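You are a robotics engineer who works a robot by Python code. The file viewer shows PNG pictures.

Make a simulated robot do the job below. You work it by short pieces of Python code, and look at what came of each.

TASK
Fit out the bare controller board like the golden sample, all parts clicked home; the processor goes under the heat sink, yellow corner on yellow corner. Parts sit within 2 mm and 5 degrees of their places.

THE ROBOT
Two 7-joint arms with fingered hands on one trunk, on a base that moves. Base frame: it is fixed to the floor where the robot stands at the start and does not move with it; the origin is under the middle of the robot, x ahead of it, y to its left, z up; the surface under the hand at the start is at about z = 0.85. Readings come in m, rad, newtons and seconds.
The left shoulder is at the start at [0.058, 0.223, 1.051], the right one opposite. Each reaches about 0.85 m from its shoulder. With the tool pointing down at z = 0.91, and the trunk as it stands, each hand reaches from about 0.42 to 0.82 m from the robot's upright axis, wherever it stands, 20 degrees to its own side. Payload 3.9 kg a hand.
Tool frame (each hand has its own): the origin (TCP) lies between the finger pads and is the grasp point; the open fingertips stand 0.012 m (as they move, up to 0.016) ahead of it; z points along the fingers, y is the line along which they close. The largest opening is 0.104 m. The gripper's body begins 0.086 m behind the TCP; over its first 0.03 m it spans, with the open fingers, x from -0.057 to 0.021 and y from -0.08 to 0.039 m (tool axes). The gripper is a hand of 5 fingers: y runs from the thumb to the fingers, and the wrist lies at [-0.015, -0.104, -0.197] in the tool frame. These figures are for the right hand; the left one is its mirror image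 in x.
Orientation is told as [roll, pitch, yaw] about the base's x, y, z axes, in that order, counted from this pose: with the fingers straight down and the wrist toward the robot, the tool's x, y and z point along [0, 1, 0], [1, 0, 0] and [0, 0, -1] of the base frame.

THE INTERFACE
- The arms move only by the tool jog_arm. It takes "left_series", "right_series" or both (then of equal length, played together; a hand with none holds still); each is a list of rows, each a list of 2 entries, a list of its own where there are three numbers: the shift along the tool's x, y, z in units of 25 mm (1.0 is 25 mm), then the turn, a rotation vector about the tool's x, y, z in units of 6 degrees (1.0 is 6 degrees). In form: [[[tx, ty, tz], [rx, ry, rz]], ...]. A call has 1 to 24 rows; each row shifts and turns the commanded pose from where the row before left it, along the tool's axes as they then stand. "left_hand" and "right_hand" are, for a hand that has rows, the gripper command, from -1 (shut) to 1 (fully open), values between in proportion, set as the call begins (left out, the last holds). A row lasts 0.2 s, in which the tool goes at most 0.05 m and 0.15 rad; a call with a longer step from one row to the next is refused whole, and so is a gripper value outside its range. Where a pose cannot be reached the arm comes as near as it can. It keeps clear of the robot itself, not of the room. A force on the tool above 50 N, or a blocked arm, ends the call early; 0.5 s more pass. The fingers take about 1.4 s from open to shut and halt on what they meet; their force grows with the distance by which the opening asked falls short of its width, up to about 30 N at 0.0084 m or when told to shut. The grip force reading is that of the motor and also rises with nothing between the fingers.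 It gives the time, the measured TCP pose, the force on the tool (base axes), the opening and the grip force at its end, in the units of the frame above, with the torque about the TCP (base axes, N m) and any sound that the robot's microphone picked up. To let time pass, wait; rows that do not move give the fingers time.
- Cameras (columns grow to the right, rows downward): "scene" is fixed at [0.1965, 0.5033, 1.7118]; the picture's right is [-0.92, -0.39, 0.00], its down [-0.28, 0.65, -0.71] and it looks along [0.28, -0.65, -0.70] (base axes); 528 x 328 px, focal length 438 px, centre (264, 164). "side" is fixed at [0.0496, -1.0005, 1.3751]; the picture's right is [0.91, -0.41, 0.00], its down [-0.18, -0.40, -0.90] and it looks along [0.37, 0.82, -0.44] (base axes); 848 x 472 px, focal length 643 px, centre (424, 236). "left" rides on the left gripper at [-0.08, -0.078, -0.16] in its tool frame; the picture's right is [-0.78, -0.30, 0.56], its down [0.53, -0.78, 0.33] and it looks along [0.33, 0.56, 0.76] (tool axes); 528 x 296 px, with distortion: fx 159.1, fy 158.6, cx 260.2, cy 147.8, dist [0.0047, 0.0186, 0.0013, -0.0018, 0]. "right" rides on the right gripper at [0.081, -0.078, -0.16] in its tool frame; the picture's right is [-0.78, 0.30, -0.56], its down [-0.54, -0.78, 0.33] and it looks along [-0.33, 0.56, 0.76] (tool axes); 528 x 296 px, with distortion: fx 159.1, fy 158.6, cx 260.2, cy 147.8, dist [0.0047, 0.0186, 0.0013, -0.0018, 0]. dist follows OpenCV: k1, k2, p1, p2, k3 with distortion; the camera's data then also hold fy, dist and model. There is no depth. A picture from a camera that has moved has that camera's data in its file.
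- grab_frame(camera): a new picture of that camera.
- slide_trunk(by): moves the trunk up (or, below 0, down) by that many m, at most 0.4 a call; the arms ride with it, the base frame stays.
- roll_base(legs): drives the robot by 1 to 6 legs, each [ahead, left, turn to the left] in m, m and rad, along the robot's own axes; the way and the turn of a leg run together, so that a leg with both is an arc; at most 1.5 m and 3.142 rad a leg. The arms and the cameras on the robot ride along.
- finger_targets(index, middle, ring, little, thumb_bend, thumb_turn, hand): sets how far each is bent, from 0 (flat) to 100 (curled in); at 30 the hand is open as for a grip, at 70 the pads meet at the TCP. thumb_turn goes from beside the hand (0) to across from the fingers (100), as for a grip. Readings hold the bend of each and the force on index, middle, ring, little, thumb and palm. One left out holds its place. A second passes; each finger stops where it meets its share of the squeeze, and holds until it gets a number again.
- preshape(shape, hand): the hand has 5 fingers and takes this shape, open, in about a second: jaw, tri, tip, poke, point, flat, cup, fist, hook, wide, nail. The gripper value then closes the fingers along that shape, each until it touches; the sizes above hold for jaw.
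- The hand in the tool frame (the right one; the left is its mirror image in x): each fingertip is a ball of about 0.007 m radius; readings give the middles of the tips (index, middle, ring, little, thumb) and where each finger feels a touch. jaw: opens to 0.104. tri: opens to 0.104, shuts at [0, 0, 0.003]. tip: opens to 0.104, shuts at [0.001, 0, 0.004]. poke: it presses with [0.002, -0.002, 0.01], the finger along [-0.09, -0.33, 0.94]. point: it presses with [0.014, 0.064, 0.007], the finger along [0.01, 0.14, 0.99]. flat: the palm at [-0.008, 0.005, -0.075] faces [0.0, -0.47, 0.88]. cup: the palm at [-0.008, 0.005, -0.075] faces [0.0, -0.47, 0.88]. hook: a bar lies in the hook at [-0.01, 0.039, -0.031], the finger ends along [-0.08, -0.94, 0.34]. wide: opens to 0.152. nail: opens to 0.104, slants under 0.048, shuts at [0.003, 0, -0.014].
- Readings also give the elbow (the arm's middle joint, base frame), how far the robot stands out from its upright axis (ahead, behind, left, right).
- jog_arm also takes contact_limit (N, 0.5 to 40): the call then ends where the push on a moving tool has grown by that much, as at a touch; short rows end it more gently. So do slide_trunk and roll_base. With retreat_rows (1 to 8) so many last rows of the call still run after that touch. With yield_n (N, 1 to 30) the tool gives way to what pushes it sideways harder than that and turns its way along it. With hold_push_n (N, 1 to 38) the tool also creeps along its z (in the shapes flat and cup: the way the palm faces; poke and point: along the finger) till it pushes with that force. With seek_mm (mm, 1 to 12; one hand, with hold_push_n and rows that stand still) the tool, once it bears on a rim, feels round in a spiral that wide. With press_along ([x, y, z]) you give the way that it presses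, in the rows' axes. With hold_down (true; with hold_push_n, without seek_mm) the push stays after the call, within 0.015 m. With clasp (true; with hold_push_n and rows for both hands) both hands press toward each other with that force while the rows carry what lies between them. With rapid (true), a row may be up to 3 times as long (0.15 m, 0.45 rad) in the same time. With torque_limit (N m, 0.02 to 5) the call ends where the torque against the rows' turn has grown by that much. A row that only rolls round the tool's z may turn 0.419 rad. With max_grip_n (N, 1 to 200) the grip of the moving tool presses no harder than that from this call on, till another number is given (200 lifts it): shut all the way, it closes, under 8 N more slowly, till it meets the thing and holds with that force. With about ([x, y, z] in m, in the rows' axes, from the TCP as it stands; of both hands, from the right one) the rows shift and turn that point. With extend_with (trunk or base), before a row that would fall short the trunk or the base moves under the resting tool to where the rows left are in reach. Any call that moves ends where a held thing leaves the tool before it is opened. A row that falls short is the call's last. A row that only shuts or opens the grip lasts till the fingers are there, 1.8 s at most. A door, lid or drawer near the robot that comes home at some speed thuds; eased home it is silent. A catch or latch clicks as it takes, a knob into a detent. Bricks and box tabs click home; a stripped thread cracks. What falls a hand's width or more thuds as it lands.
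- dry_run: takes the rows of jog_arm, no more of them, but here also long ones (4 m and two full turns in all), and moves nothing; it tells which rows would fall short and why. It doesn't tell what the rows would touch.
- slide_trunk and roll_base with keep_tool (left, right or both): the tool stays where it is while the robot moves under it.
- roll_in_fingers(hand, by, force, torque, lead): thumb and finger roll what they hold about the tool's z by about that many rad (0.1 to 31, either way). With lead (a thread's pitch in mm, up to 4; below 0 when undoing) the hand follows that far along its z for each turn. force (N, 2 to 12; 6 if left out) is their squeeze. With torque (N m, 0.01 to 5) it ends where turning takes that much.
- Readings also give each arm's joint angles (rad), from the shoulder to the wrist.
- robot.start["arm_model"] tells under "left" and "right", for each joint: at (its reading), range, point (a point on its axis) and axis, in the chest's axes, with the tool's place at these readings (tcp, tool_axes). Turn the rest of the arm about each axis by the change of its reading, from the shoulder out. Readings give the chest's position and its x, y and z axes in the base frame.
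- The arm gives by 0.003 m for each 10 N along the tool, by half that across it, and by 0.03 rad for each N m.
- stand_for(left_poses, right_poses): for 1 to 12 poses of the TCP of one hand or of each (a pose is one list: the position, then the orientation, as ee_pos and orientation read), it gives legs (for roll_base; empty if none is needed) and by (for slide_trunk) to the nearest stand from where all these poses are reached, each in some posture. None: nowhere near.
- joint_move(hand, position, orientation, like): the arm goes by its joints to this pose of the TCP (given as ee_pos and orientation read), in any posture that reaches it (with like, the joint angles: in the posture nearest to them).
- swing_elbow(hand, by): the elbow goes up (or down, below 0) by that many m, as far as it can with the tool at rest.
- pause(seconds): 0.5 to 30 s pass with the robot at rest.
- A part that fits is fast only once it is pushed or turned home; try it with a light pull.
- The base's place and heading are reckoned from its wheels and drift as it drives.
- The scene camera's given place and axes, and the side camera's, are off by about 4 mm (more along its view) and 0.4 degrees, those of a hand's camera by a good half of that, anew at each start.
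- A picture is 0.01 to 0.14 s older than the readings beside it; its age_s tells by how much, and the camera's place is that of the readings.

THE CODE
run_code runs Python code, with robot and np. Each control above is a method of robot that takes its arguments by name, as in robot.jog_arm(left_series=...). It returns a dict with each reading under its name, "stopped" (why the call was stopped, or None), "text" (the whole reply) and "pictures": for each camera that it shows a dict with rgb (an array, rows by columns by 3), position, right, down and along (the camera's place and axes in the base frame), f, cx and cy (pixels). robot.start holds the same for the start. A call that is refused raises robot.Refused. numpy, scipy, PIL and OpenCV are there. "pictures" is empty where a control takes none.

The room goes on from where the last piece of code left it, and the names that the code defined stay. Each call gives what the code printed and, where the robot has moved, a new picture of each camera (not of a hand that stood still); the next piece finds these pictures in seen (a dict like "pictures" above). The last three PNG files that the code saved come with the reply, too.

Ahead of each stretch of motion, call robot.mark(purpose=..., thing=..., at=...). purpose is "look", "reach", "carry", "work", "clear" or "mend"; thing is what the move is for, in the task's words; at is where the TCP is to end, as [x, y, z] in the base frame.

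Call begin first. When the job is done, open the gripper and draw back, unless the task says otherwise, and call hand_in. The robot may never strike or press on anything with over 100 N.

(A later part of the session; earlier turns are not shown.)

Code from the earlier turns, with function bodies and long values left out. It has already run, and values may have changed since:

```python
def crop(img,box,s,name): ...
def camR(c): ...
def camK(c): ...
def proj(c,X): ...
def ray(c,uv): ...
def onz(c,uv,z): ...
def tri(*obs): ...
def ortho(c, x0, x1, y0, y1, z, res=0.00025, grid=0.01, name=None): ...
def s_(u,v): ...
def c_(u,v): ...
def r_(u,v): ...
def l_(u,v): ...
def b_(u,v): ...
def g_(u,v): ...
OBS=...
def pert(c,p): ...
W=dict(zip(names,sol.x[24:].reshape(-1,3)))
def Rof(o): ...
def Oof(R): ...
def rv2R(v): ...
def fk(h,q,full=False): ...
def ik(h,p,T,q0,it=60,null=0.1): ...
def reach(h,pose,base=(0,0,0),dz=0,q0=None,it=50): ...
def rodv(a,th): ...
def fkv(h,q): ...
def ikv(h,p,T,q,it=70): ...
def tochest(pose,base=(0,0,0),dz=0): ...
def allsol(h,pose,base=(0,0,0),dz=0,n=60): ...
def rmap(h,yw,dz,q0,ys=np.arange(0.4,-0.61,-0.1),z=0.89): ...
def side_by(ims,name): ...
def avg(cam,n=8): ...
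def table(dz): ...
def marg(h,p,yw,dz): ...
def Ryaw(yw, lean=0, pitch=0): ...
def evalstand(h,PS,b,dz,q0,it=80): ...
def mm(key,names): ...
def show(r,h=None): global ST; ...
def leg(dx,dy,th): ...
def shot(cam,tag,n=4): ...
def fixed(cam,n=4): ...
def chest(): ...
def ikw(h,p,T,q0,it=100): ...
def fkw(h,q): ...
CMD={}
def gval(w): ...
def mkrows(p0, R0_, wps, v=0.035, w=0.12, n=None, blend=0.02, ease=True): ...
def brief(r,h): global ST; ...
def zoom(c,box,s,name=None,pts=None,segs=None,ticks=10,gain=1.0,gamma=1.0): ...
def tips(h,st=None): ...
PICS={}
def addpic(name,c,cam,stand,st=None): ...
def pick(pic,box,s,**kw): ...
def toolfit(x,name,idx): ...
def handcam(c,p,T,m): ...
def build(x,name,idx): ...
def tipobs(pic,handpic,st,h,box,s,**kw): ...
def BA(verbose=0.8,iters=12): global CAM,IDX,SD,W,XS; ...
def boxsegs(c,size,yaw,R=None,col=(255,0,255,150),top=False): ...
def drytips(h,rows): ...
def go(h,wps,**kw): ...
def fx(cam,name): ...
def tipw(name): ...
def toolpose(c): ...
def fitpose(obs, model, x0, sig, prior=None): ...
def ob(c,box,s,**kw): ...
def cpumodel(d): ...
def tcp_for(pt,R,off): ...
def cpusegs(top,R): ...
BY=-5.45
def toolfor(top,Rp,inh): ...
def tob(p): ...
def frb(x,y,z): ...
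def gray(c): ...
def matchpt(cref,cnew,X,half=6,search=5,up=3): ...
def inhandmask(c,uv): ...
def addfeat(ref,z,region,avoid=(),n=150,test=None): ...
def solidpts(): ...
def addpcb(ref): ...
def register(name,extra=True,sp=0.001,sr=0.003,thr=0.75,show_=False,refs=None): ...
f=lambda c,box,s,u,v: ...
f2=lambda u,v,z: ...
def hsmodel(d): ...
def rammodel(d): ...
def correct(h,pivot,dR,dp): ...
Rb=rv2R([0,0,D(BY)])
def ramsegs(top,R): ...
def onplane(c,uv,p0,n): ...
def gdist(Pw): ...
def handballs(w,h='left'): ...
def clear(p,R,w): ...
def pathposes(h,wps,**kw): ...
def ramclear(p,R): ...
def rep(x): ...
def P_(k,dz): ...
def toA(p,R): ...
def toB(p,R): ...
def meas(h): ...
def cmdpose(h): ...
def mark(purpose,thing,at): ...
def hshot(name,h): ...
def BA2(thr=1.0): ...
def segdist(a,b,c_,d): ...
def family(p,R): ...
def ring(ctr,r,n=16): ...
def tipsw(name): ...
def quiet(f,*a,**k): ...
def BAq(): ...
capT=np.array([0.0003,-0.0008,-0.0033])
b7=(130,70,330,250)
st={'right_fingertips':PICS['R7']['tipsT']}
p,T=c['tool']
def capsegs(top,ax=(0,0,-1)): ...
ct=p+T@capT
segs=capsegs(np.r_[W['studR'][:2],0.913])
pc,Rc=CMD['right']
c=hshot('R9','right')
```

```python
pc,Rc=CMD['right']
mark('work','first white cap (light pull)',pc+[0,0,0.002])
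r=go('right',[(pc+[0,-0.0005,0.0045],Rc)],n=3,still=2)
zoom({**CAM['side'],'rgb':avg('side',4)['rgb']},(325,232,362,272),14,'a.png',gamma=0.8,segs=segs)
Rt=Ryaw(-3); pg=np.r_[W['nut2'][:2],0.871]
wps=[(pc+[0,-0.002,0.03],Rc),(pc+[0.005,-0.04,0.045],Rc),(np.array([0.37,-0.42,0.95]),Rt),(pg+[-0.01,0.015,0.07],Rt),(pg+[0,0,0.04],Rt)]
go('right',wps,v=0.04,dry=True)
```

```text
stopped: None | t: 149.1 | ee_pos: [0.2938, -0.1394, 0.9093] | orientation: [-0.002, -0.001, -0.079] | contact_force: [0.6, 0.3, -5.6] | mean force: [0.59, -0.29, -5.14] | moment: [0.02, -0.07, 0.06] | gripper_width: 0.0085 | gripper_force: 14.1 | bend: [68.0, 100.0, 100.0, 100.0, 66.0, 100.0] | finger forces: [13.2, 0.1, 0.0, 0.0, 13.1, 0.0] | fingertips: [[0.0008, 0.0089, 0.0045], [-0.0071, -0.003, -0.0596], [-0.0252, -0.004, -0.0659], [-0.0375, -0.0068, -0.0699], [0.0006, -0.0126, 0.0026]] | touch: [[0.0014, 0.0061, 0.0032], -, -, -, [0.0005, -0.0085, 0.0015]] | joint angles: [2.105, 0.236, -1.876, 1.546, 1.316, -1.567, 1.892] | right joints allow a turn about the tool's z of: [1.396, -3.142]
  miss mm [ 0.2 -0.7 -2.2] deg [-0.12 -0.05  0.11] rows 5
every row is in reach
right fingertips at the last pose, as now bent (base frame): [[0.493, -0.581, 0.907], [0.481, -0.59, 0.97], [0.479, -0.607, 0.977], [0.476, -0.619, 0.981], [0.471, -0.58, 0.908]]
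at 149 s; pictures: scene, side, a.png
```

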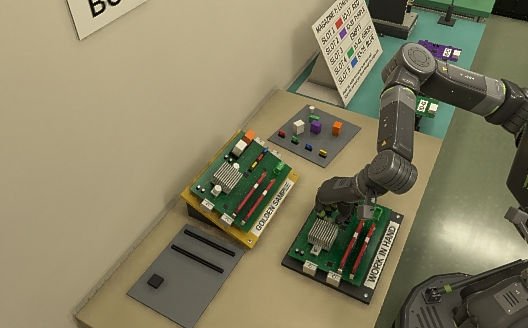

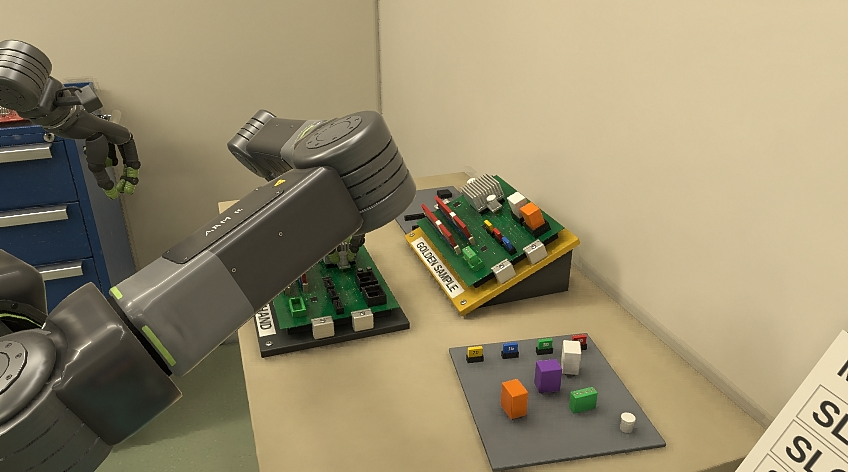

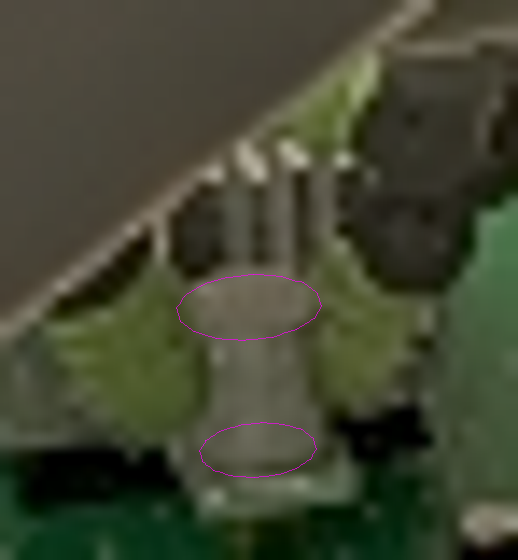

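```python
pc,Rc=CMD['right']
mark('clear','first white cap',pc+[0,0,0.03])
r=go('right',[(pc-[0,0,0.001],Rc)],n=2,grip=gval(0.029),still=1)
wps[-1]=(pg+[0,0,0.028],Rt)
mark('reach','second white cap',pg)
r=go('right',wps,v=0.04)
c=hshot('R10','right')
b10=(140,70,300,230)
zoom(c,b10,7,'a.png',gamma=0.85,pts={**{k:W[k] for k in['nut2','white','orange','purple','plug','fY','fB','fG','fR','tr1','tr2','tr3','tr4']},**tipsw('R10')})
```

```text
stopped: None | t: 152.2 | ee_pos: [0.2932, -0.1391, 0.9116] | orientation: [0.0, 0.001, -0.081] | contact_force: [-0.3, 0.3, -0.2] | moment: [-0.01, 0.01, -0.01] | gripper_width: 0.0288 | gripper_force: 0.0 | bend: [58.0, 93.0, 95.0, 96.0, 59.0, 100.0] | finger forces: [0.0, 0.1, 0.0, 0.0, 0.0, 0.0] | fingertips: [[0.0003, 0.0217, 0.004], [-0.0099, -0.0043, -0.0483], [-0.0251, -0.0072, -0.0554], [-0.0361, -0.0087, -0.0627], [-0.0004, -0.0227, 0.0027]] | joint angles: [2.105, 0.236, -1.873, 1.543, 1.318, -1.569, 1.888] | right joints allow a turn about the tool's z of: [1.396, -3.142]
  miss mm [-0.4 -0.3  1.1] deg [ 0.01  0.06 -0.  ] rows 3
stopped: None | t: 156.6 | ee_pos: [0.4849, -0.581, 0.9013] | orientation: [0.002, 0.001, -0.036] | contact_force: [-0.4, 0.2, -1.4] | moment: [-0.02, 0.0, -0.03] | gripper_width: 0.0288 | gripper_force: 0.1 | bend: [58.0, 93.0, 95.0, 96.0, 59.0, 100.0] | finger forces: [0.1, 0.0, 0.1, 0.1, 0.0, 0.0] | fingertips: [[0.0003, 0.0217, 0.004], [-0.0086, -0.0038, -0.0474], [-0.0251, -0.0072, -0.0554], [-0.0361, -0.0087, -0.0627], [-0.0004, -0.0227, 0.0027]] | joint angles: [2.185, 1.407, -1.936, 1.669, 1.161, -1.208, 0.894] | right joints allow a turn about the tool's z of: [2.269, -2.094]
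  miss mm [1.4 0.6 2.3] deg [0.12 0.05 0.13] rows 16
at 157 s; pictures: scene, right, side, a.png
```

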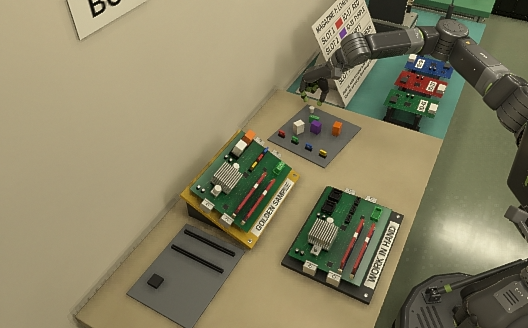

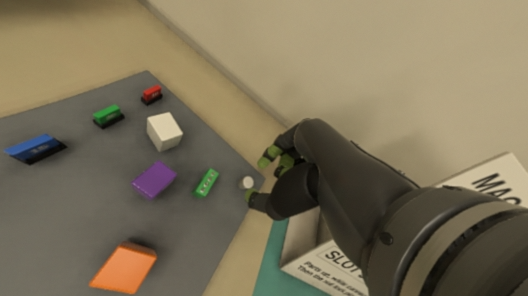

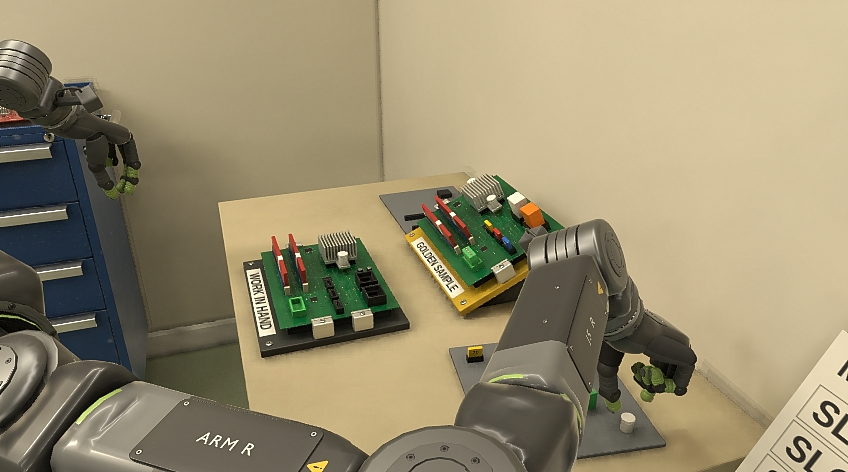

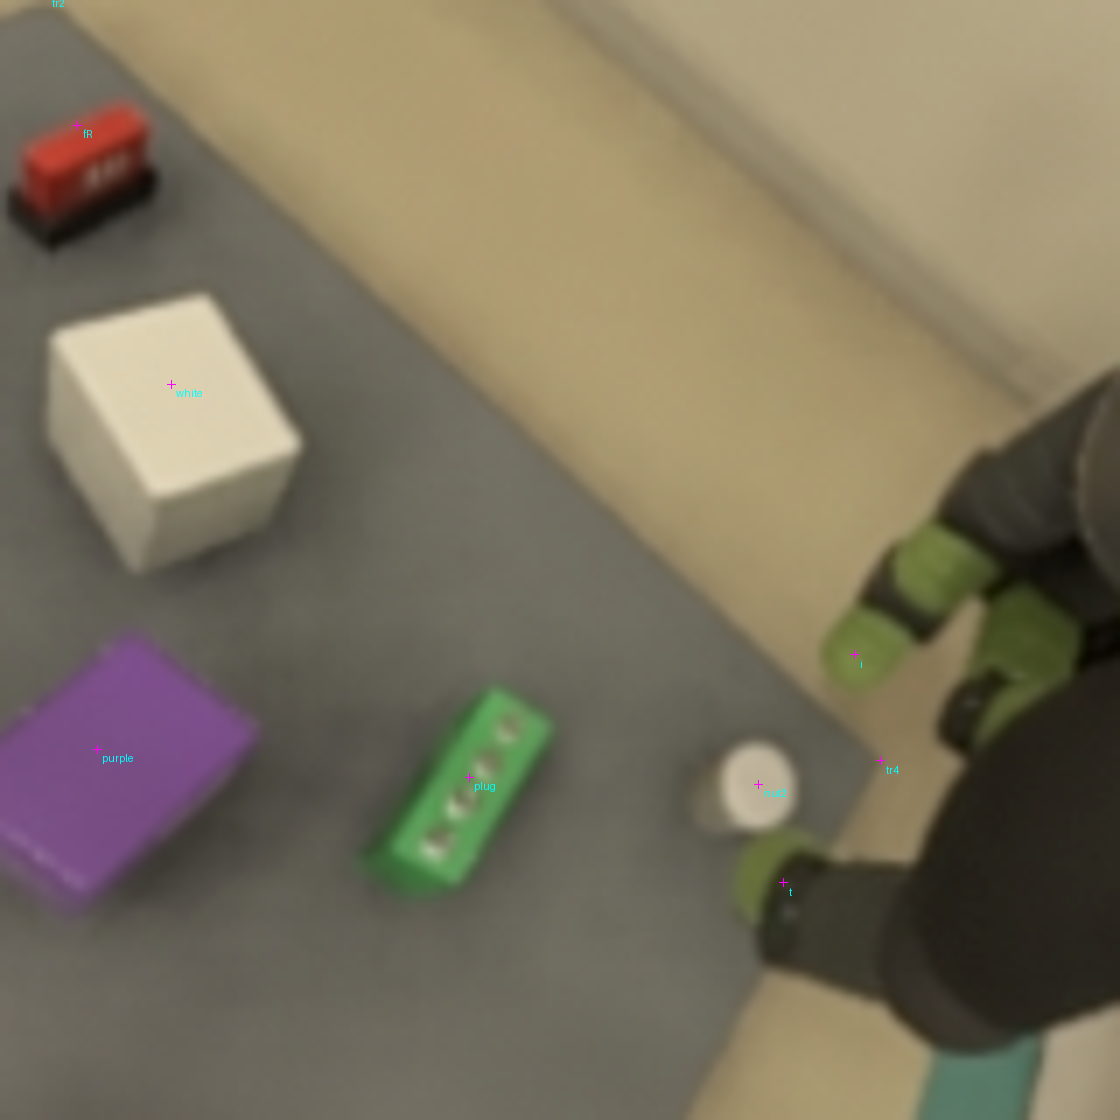

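```python
zoom(c,(0,60,200,180),7,'a.png',gamma=0.85)
zoom(c,(80,150,230,296),8,'b.png',gamma=0.85)
st={'right_fingertips':PICS['R10']['tipsT']}
zoom(fx('side','R10'),(590,340,700,445),9,'c.png',pts={**tipsw('R10'),'n':W['nut2']})
```

```text
at 157 s; pictures: a.png, b.png, c.png
```

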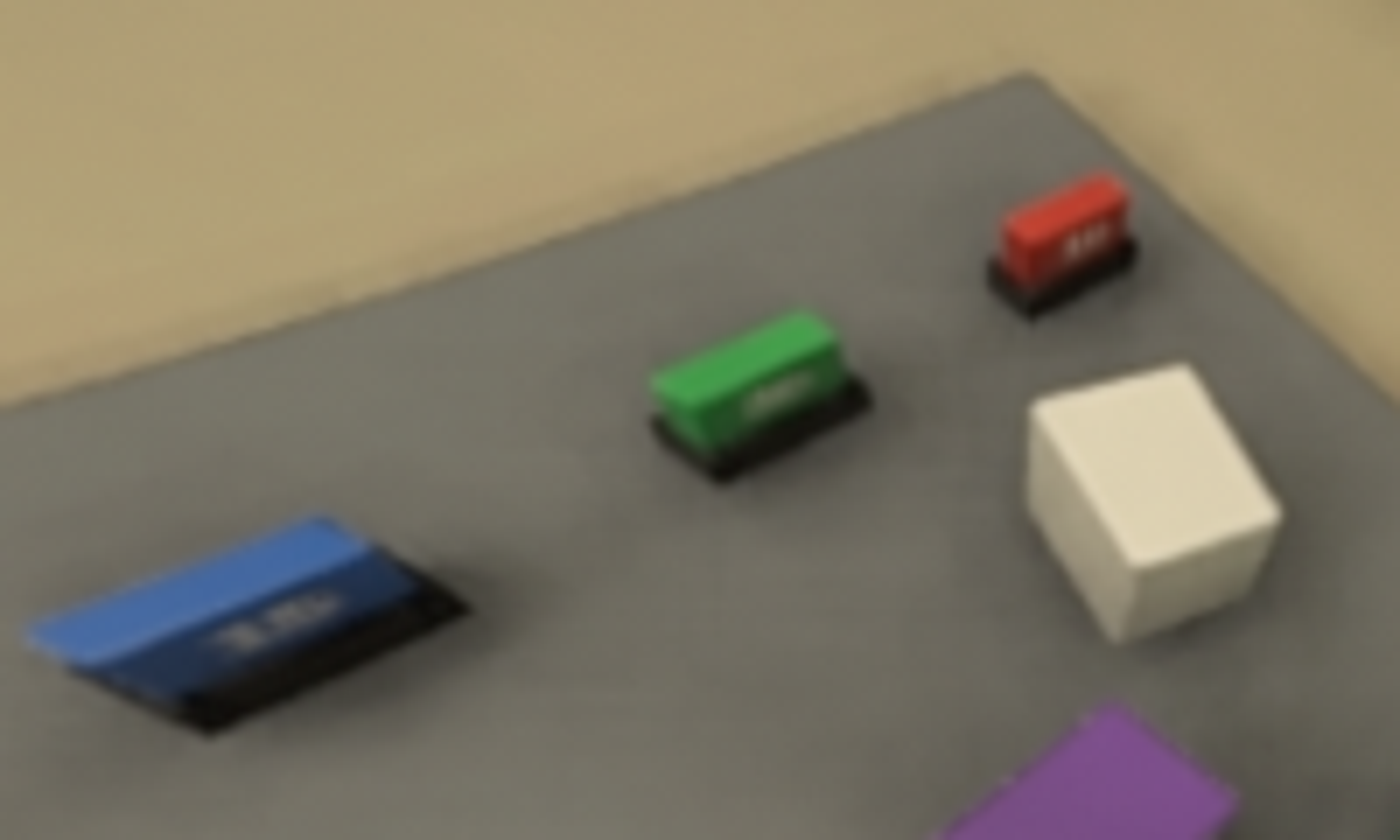

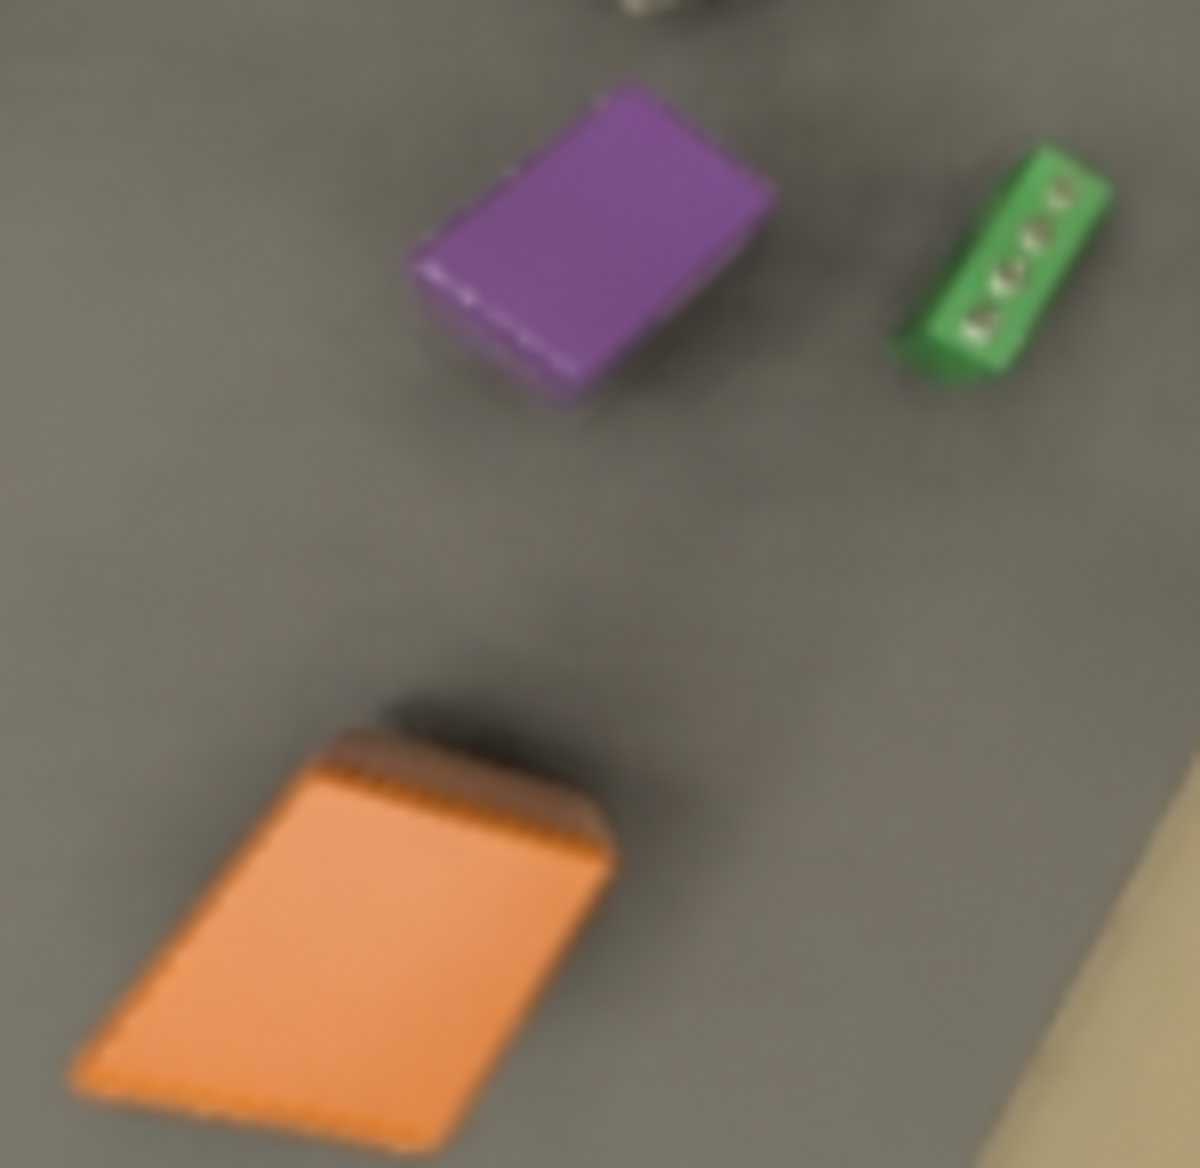

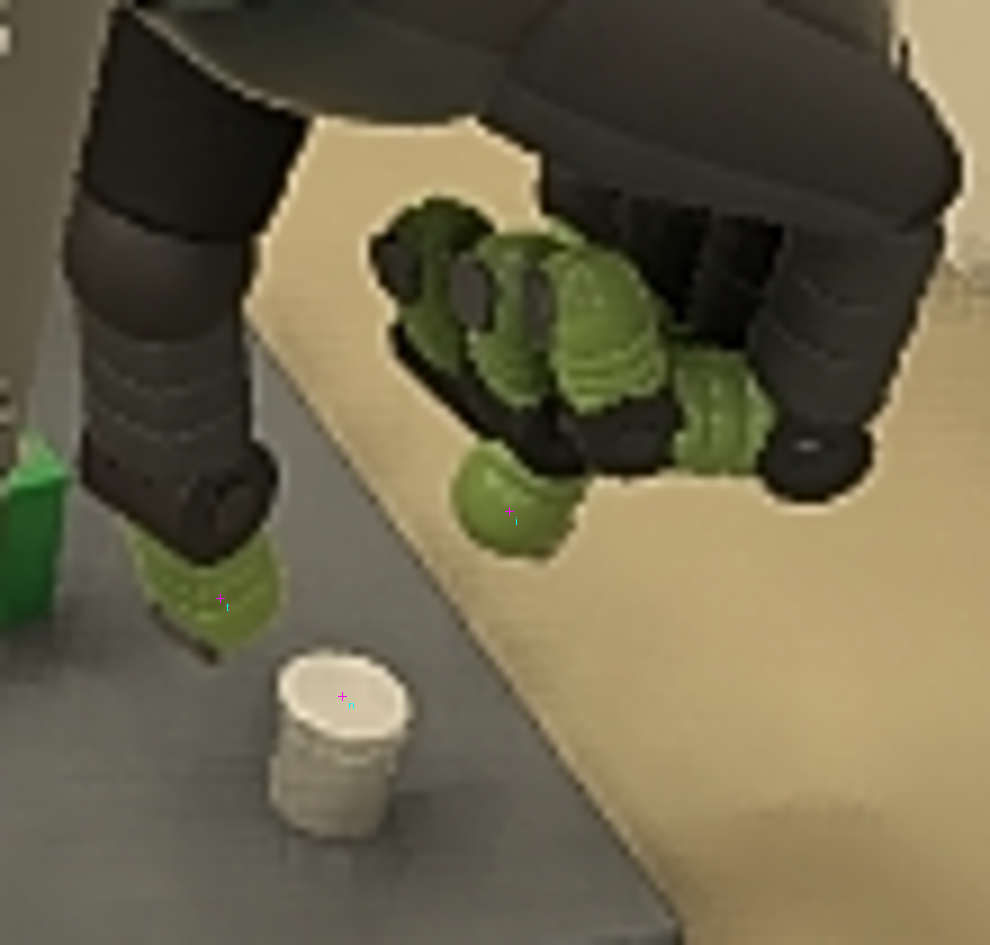

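```python
ba=(0,60,200,180); bb=(80,150,230,296)
COR=dict(fR=(ba,7,[(1000,218),(1108,171),(1131,192),(1023,243)]),fG=(ba,7,[(648,383),(803,309),(837,337),(689,410)]),fB=(ba,7,[(20,636),(322,513),(373,545),(90,668)]),white=(ba,7,[(1030,406),(1187,363),(1283,513),(1136,567)]),
 purple=(bb,8,[(630,76),(780,192),(574,392),(406,262)]),plug=(bb,8,[(1046,141),(1115,186),(1003,374),(925,330)]),orange=(bb,8,[(312,762),(620,850),(438,1160),(64,1085)]))
for k,(b,s,P) in COR.items():
    X=np.array([onz(c,np.array([b[0]+u/s,b[1]+v/s]),W[k][2]) for u,v in P]); OBS[k]['R10']=tuple(proj(c,X.mean(0)))
pick('R10',ba,7,tr2=(1029,68)); pick('R10',b10,7,nut2=(758,785),tr4=(884,757))
tipobs('side','R10',st,'right',(590,340,700,445),9,t=(220,587),i=(512,499))
tipobs('R10','R10',st,'right',b10,7,i=(858,652))
BAq(); c=CAM['R10']; p,T=c['tool']; print('tool-cmd',np.round((p-CMD['right'][0])*1000,1))
PART={}
for k,(b,s,P) in COR.items():
    X=np.array([onz(c,np.array([b[0]+u/s,b[1]+v/s]),W[k][2]) for u,v in P]); e1=(X[1]-X[0]+X[2]-X[3])/2; e2=(X[3]-X[0]+X[2]-X[1])/2
    L,S=(e1,e2) if np.linalg.norm(e1)>np.linalg.norm(e2) else (e2,e1)
    aL=(np.degrees(np.arctan2(L[1],L[0]))+90+90)%180-90; aS=(np.degrees(np.arctan2(S[1],S[0]))+90)%180-90
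    PART[k]=dict(c=X.mean(0),yaw=(aL*2+aS)/3,X=X); print(k,np.round(X.mean(0),4),np.round(W[k],4),'size',np.round(np.linalg.norm(L)*1000,1),np.round(np.linalg.norm(S)*1000,1),'pinch yaw',round(aL,1),round(aS,1))
print('cap2',W['nut2'],np.round(T.T@(W['nut2']-p)*1000,1))
```

```text
right [ 1.9 -0.1  1.8 -3.2 -1.6  2.6] +- [0.3 0.3 0.4 1.  1.1 1.2]
st2 [  6.7   1.1 -14.8] +- [0.6 0.7 1.4]
R2 [ 0.2 -0.3 -0.5  0.1  0.3  0.1]
R3 [-0.2 -0.2  0.5 -0.3  0.  -0.1]
R4 [ 0.2 -0.  -0.  -0.4 -0.1  0.6]
R5 [ 0.1 -0.6  0.  -0.1  0.2  0.1]
R7 [ 0.1  0.2  0.5  0.4 -0.4 -0.2]
R10 [ 0.1  0.9  0.6  0.3  0.4 -0.9]
  off pcbFL R3 [-1.5  0.1]
  off r1NL L16 [-1.5 -1. ]
rms px 0.28549103427279154
.2], [0.4, 0.1], [-0.5, 0.2], [0.4, -2.4], [-0.6, 0.3], [-0.5, -0.2], [-1.0, -0.2], [0.1, 0.3], [-0.1, 0.2], [-0.4, 0.1], [-0.4, 0.0], [-0.8, 0.3], [-0.4, 0.3]]
tool-cmd [0.7 1.2 1.6]
fR [ 0.5282 -0.4378  0.8767] [ 0.5281 -0.4378  0.8767] size 19.4 4.6 pinch yaw 74.2 70.7
fG [ 0.4815 -0.4258  0.8765] [ 0.4816 -0.4257  0.8765] size 18.8 5.0 pinch yaw 76.7 75.9
fB [ 0.4353 -0.4135  0.8764] [ 0.4355 -0.4133  0.8764] size 19.1 4.8 pinch yaw 76.9 75.8
white [ 0.4876 -0.4735  0.8945] [ 0.4874 -0.4734  0.8945] size 25.8 20.7 pinch yaw -32.7 -31.9
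purple [ 0.4393 -0.4922  0.8946] [ 0.4393 -0.4921  0.8946] size 26.7 20.4 pinch yaw 75.6 74.1
plug [ 0.4588 -0.5373  0.8802] [ 0.4587 -0.5372  0.8802] size 30.1 11.9 pinch yaw 83.4 83.0
orange [ 0.3794 -0.5101  0.8946] [ 0.3794 -0.5102  0.8946] size 26.6 20.7 pinch yaw -4.4 -3.1
cap2 [ 0.4817 -0.5875  0.8739] [-1.1 -0.4 26.7]
at 157 s; pictures: none, as the robot has not moved
```

```python
off=p-CMD['right'][0]
pg=np.r_[W['nut2'][:2],0.8708]-off*[1,1,0.8]-Rt@[0.0005,-0.0008,0]
r=go('right',[(pg,Rt)],v=0.012,still=1)
c=hshot('R11','right'); p,T=c['tool']
bT=(225,140,300,215)
side_by([zoom(c,bT,10,gamma=0.85,pts={**tipsw('R11')},segs=ring(W['nut2'],0.008)),zoom(fx('side','R11'),(595,385,665,445),10,pts=tipsw('R11'),segs=ring(W['nut2'],0.008))],'a.png')
print(np.round(T.T@(W['nut2']-p)*1000,1))
```

```text
stopped: None | t: 158.3 | ee_pos: [0.4849, -0.5829, 0.8695] | orientation: [0.002, 0.001, -0.036] | contact_force: [0.1, 0.3, 0.1] | moment: [0.0, -0.01, 0.02] | gripper_width: 0.0288 | gripper_force: 0.1 | bend: [58.0, 93.0, 95.0, 96.0, 59.0, 100.0] | finger forces: [0.0, 0.0, 0.0, 0.0, 0.0, 0.1] | fingertips: [[0.0003, 0.0217, 0.004], [-0.0086, -0.0038, -0.0474], [-0.0251, -0.0072, -0.0554], [-0.0361, -0.0087, -0.0627], [-0.0004, -0.0227, 0.0027]] | joint angles: [2.119, 1.415, -1.955, 1.676, 1.124, -1.134, 0.93] | right joints allow a turn about the tool's z of: [2.269, -2.094]
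  miss mm [ 1.1  0.3 -0. ] deg [0.12 0.05 0.09] rows 6
[ 1.5 -0.6 -4.4]
at 158 s; pictures: scene, right, side, a.png
```

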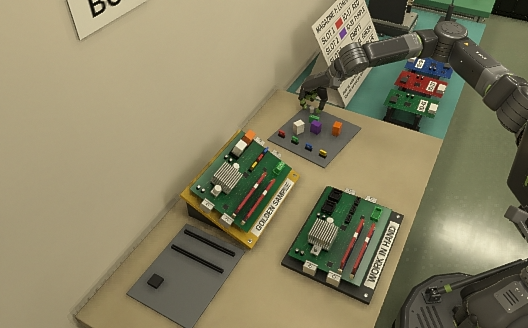

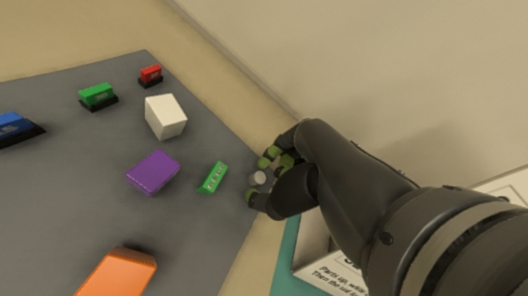

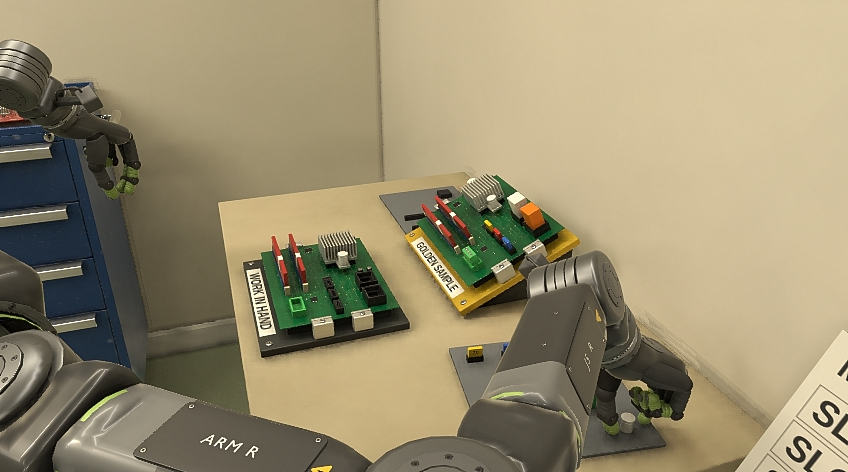

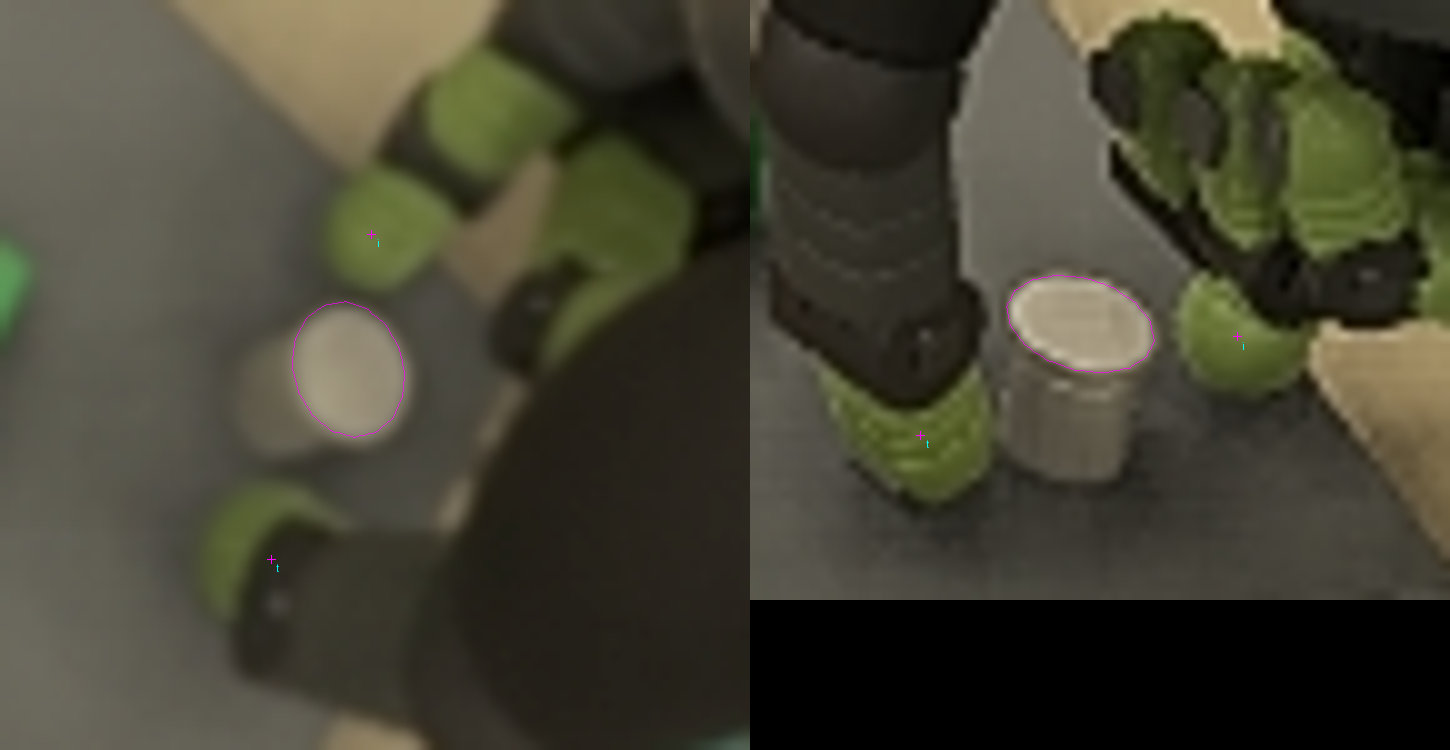

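```python
pc,Rc=CMD['right']
r=go('right',[(pc+Rc@[0.0003,0.0004,0],Rc)],n=1,grip=-1,max_grip_n=7,still=4)
c=hshot('R12','right'); p,T=c['tool']
side_by([zoom(c,bT,10,gamma=0.85,pts={**tipsw('R12')},segs=ring(W['nut2'],0.008)),zoom(fx('side','R12'),(595,385,665,445),10,pts=tipsw('R12'),segs=ring(W['nut2'],0.008))],'a.png')
print(np.round(T.T@(W['nut2']-p)*1000,1))
```

```text
stopped: None | t: 160.7 | ee_pos: [0.4849, -0.583, 0.8696] | orientation: [0.002, 0.001, -0.036] | contact_force: [0.4, -0.2, -0.5] | mean force: [-0.29, 0.21, 0.15] | moment: [0.0, 0.01, 0.0] | gripper_width: 0.0072 | gripper_force: 6.4 | bend: [66.0, 100.0, 100.0, 100.0, 66.0, 100.0] | finger forces: [6.8, 0.0, 0.0, 0.0, 6.9, 0.0] | fingertips: [[0.0016, 0.0105, 0.0044], [-0.0076, -0.0019, -0.0582], [-0.0245, -0.0058, -0.0654], [-0.0354, -0.006, -0.0698], [0.0, -0.0129, 0.0027]] | touch: [[0.0012, 0.0054, 0.0031], -, -, -, [0.0007, -0.0074, 0.0016]] | joint angles: [2.121, 1.415, -1.955, 1.676, 1.124, -1.134, 0.93] | right joints allow a turn about the tool's z of: [2.269, -2.094]
  miss mm [ 0.7 -0.1  0.1] deg [0.12 0.05 0.09] rows 5
[ 1.4 -0.9 -4.3]
at 161 s; pictures: scene, right, side, a.png
```

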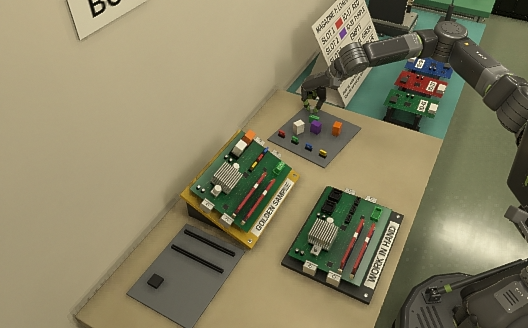

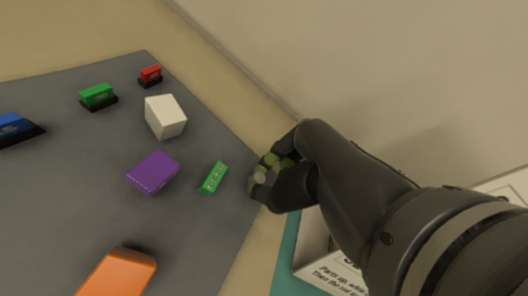

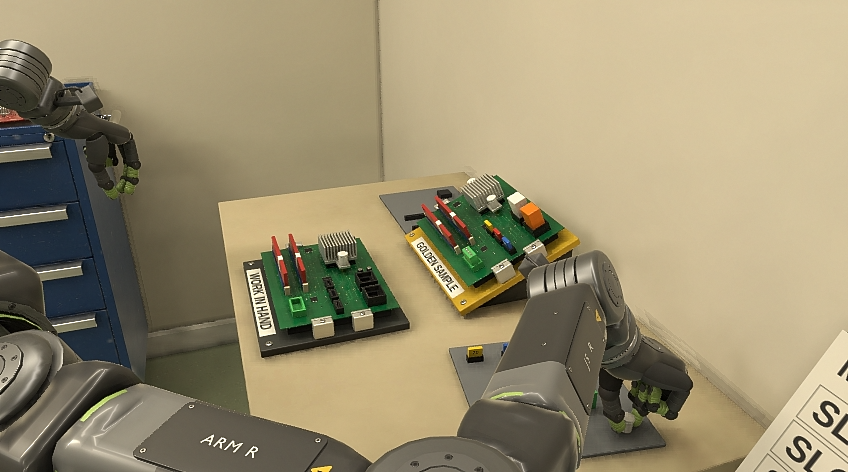

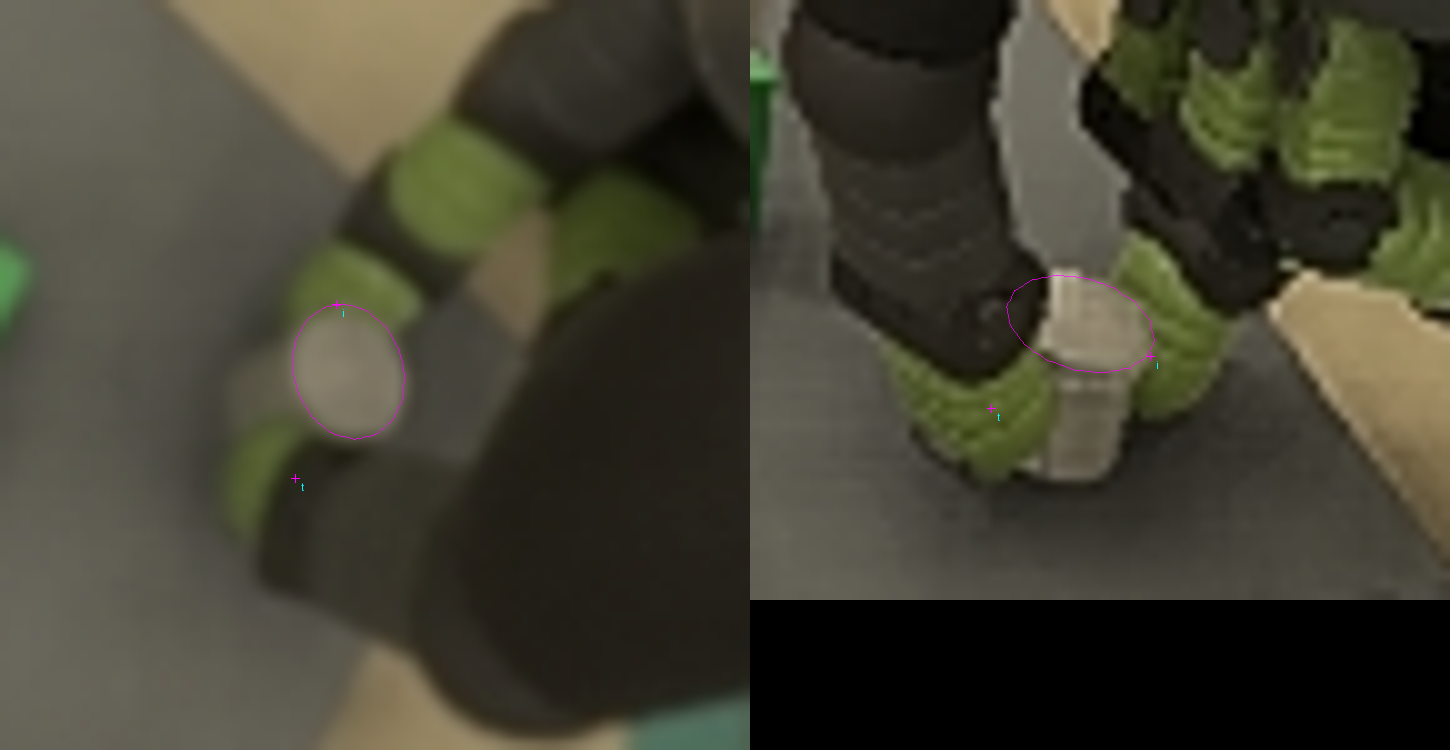

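```python
pc,Rc=CMD['right']; Rd=Ryaw(BY)
capT=np.array([0.001,-0.0010,-0.004])
pH=np.r_[W['studL'][:2],0.9325]-Rd@capT; pH[2]=0.928
wps=[(pc+[0,0,0.04],Rc),(pc+[-0.025,0.03,0.07],Rc),(np.array([0.36,-0.38,0.955]),Rd),(pH+[-0.002,-0.03,0.03],Rd),(pH+[0,0,0.022],Rd),(pH,Rd)]
go('right',wps,v=0.04,dry=True)
print([ (np.round(tob(p_)[1:]).tolist()) for p_,R_ in pathposes('right',wps,v=0.04,w=0.12,n=None,blend=0.015,ease=True)])
```

```text
every row is in reach
right fingertips at the last pose, as now bent (base frame): [[0.311, -0.057, 0.924], [0.298, -0.065, 0.986], [0.293, -0.082, 0.993], [0.292, -0.093, 0.998], [0.288, -0.056, 0.925]]
[[-469.0, 884.0], [-465.0, 913.0], [-444.0, 936.0], [-415.0, 942.0], [-384.0, 945.0], [-354.0, 948.0], [-323.0, 950.0], [-292.0, 953.0], [-260.0, 955.0], [-224.0, 956.0], [-188.0, 956.0], [-153.0, 956.0], [-117.0, 957.0], [-81.0, 957.0], [-46.0, 957.0], [-10.0, 958.0], [26.0, 954.0], [40.0, 939.0], [40.0, 928.0]]
at 161 s; pictures: scene, side
```

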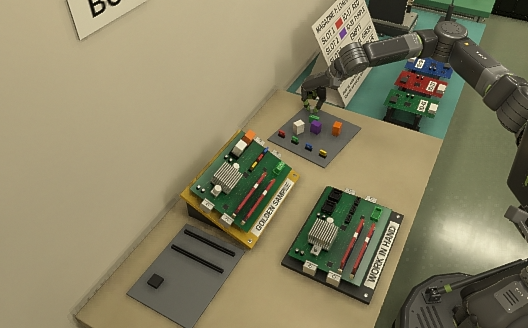

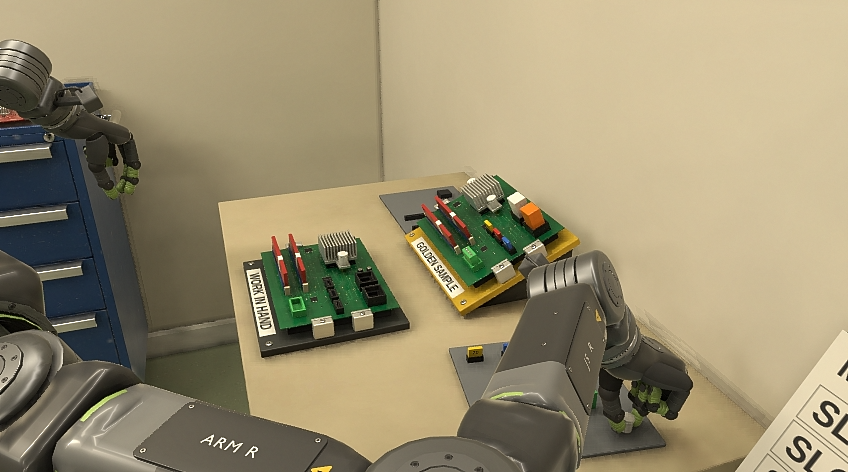

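```python
wps=[(pc+[0,0,0.04],Rc),(pc+[-0.025,0.03,0.07],Rc),(np.array([0.36,-0.38,0.955]),Rd),(pH+[-0.002,-0.025,0.034],Rd),(pH+[0,0,0.028],Rd),(pH,Rd)]
mark('carry','second white cap',pH)
r=go('right',wps,v=0.04,blend=0.015,max_grip_n=10,grip=-1,still=1)
c=hshot('R13','right'); p,T=c['tool']
b13=(160,90,330,270)
zoom(c,b13,6,'a.png',gamma=0.8,pts={**{k:W[k] for k in['studL','capA','capB','chip1','baseFL','pcbFL','gscrL','gNL','postFL','postNL','pcbNL','scrNL']},**tipsw('R13')})
ct=p+T@capT
segs=capsegs(ct)+[(a,b,(255,255,0,200)) for k in('studL',) for a,b in ring(W[k]-[0,0,0.012],0.003)+[(W[k],W[k]-[0,0,0.012])]]
side_by([zoom(fx('scene','R13'),(298,222,338,262),16,gamma=0.8,segs=segs),zoom(fx('side','R13'),(315,205,355,245),16,gamma=0.8,segs=segs)],'b.png')
```

```text
stopped: None | t: 165.3 | ee_pos: [0.3002, -0.0558, 0.9297] | orientation: [0.003, 0.002, -0.079] | contact_force: [0.2, -0.1, -1.1] | moment: [0.02, 0.07, 0.01] | gripper_width: 0.0096 | gripper_force: 9.8 | bend: [68.0, 100.0, 100.0, 100.0, 65.0, 100.0] | finger forces: [9.7, 0.0, 0.1, 0.1, 9.8, 0.0] | fingertips: [[0.0009, 0.009, 0.0043], [-0.0083, -0.0016, -0.0589], [-0.0253, -0.0042, -0.0663], [-0.0367, -0.0057, -0.0708], [0.0013, -0.0134, 0.0031]] | touch: [[0.0013, 0.0048, 0.0027], -, -, -, [0.0009, -0.0078, 0.0013]] | joint angles: [2.056, -0.021, -1.843, 1.119, 1.34, -1.557, 1.721] | right joints allow a turn about the tool's z of: [0.698, -2.443]
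  miss mm [-0.5  1.6  1.7] deg [0.18 0.1  0.08] rows 20
at 165 s; pictures: scene, right, side, a.png, b.png
```

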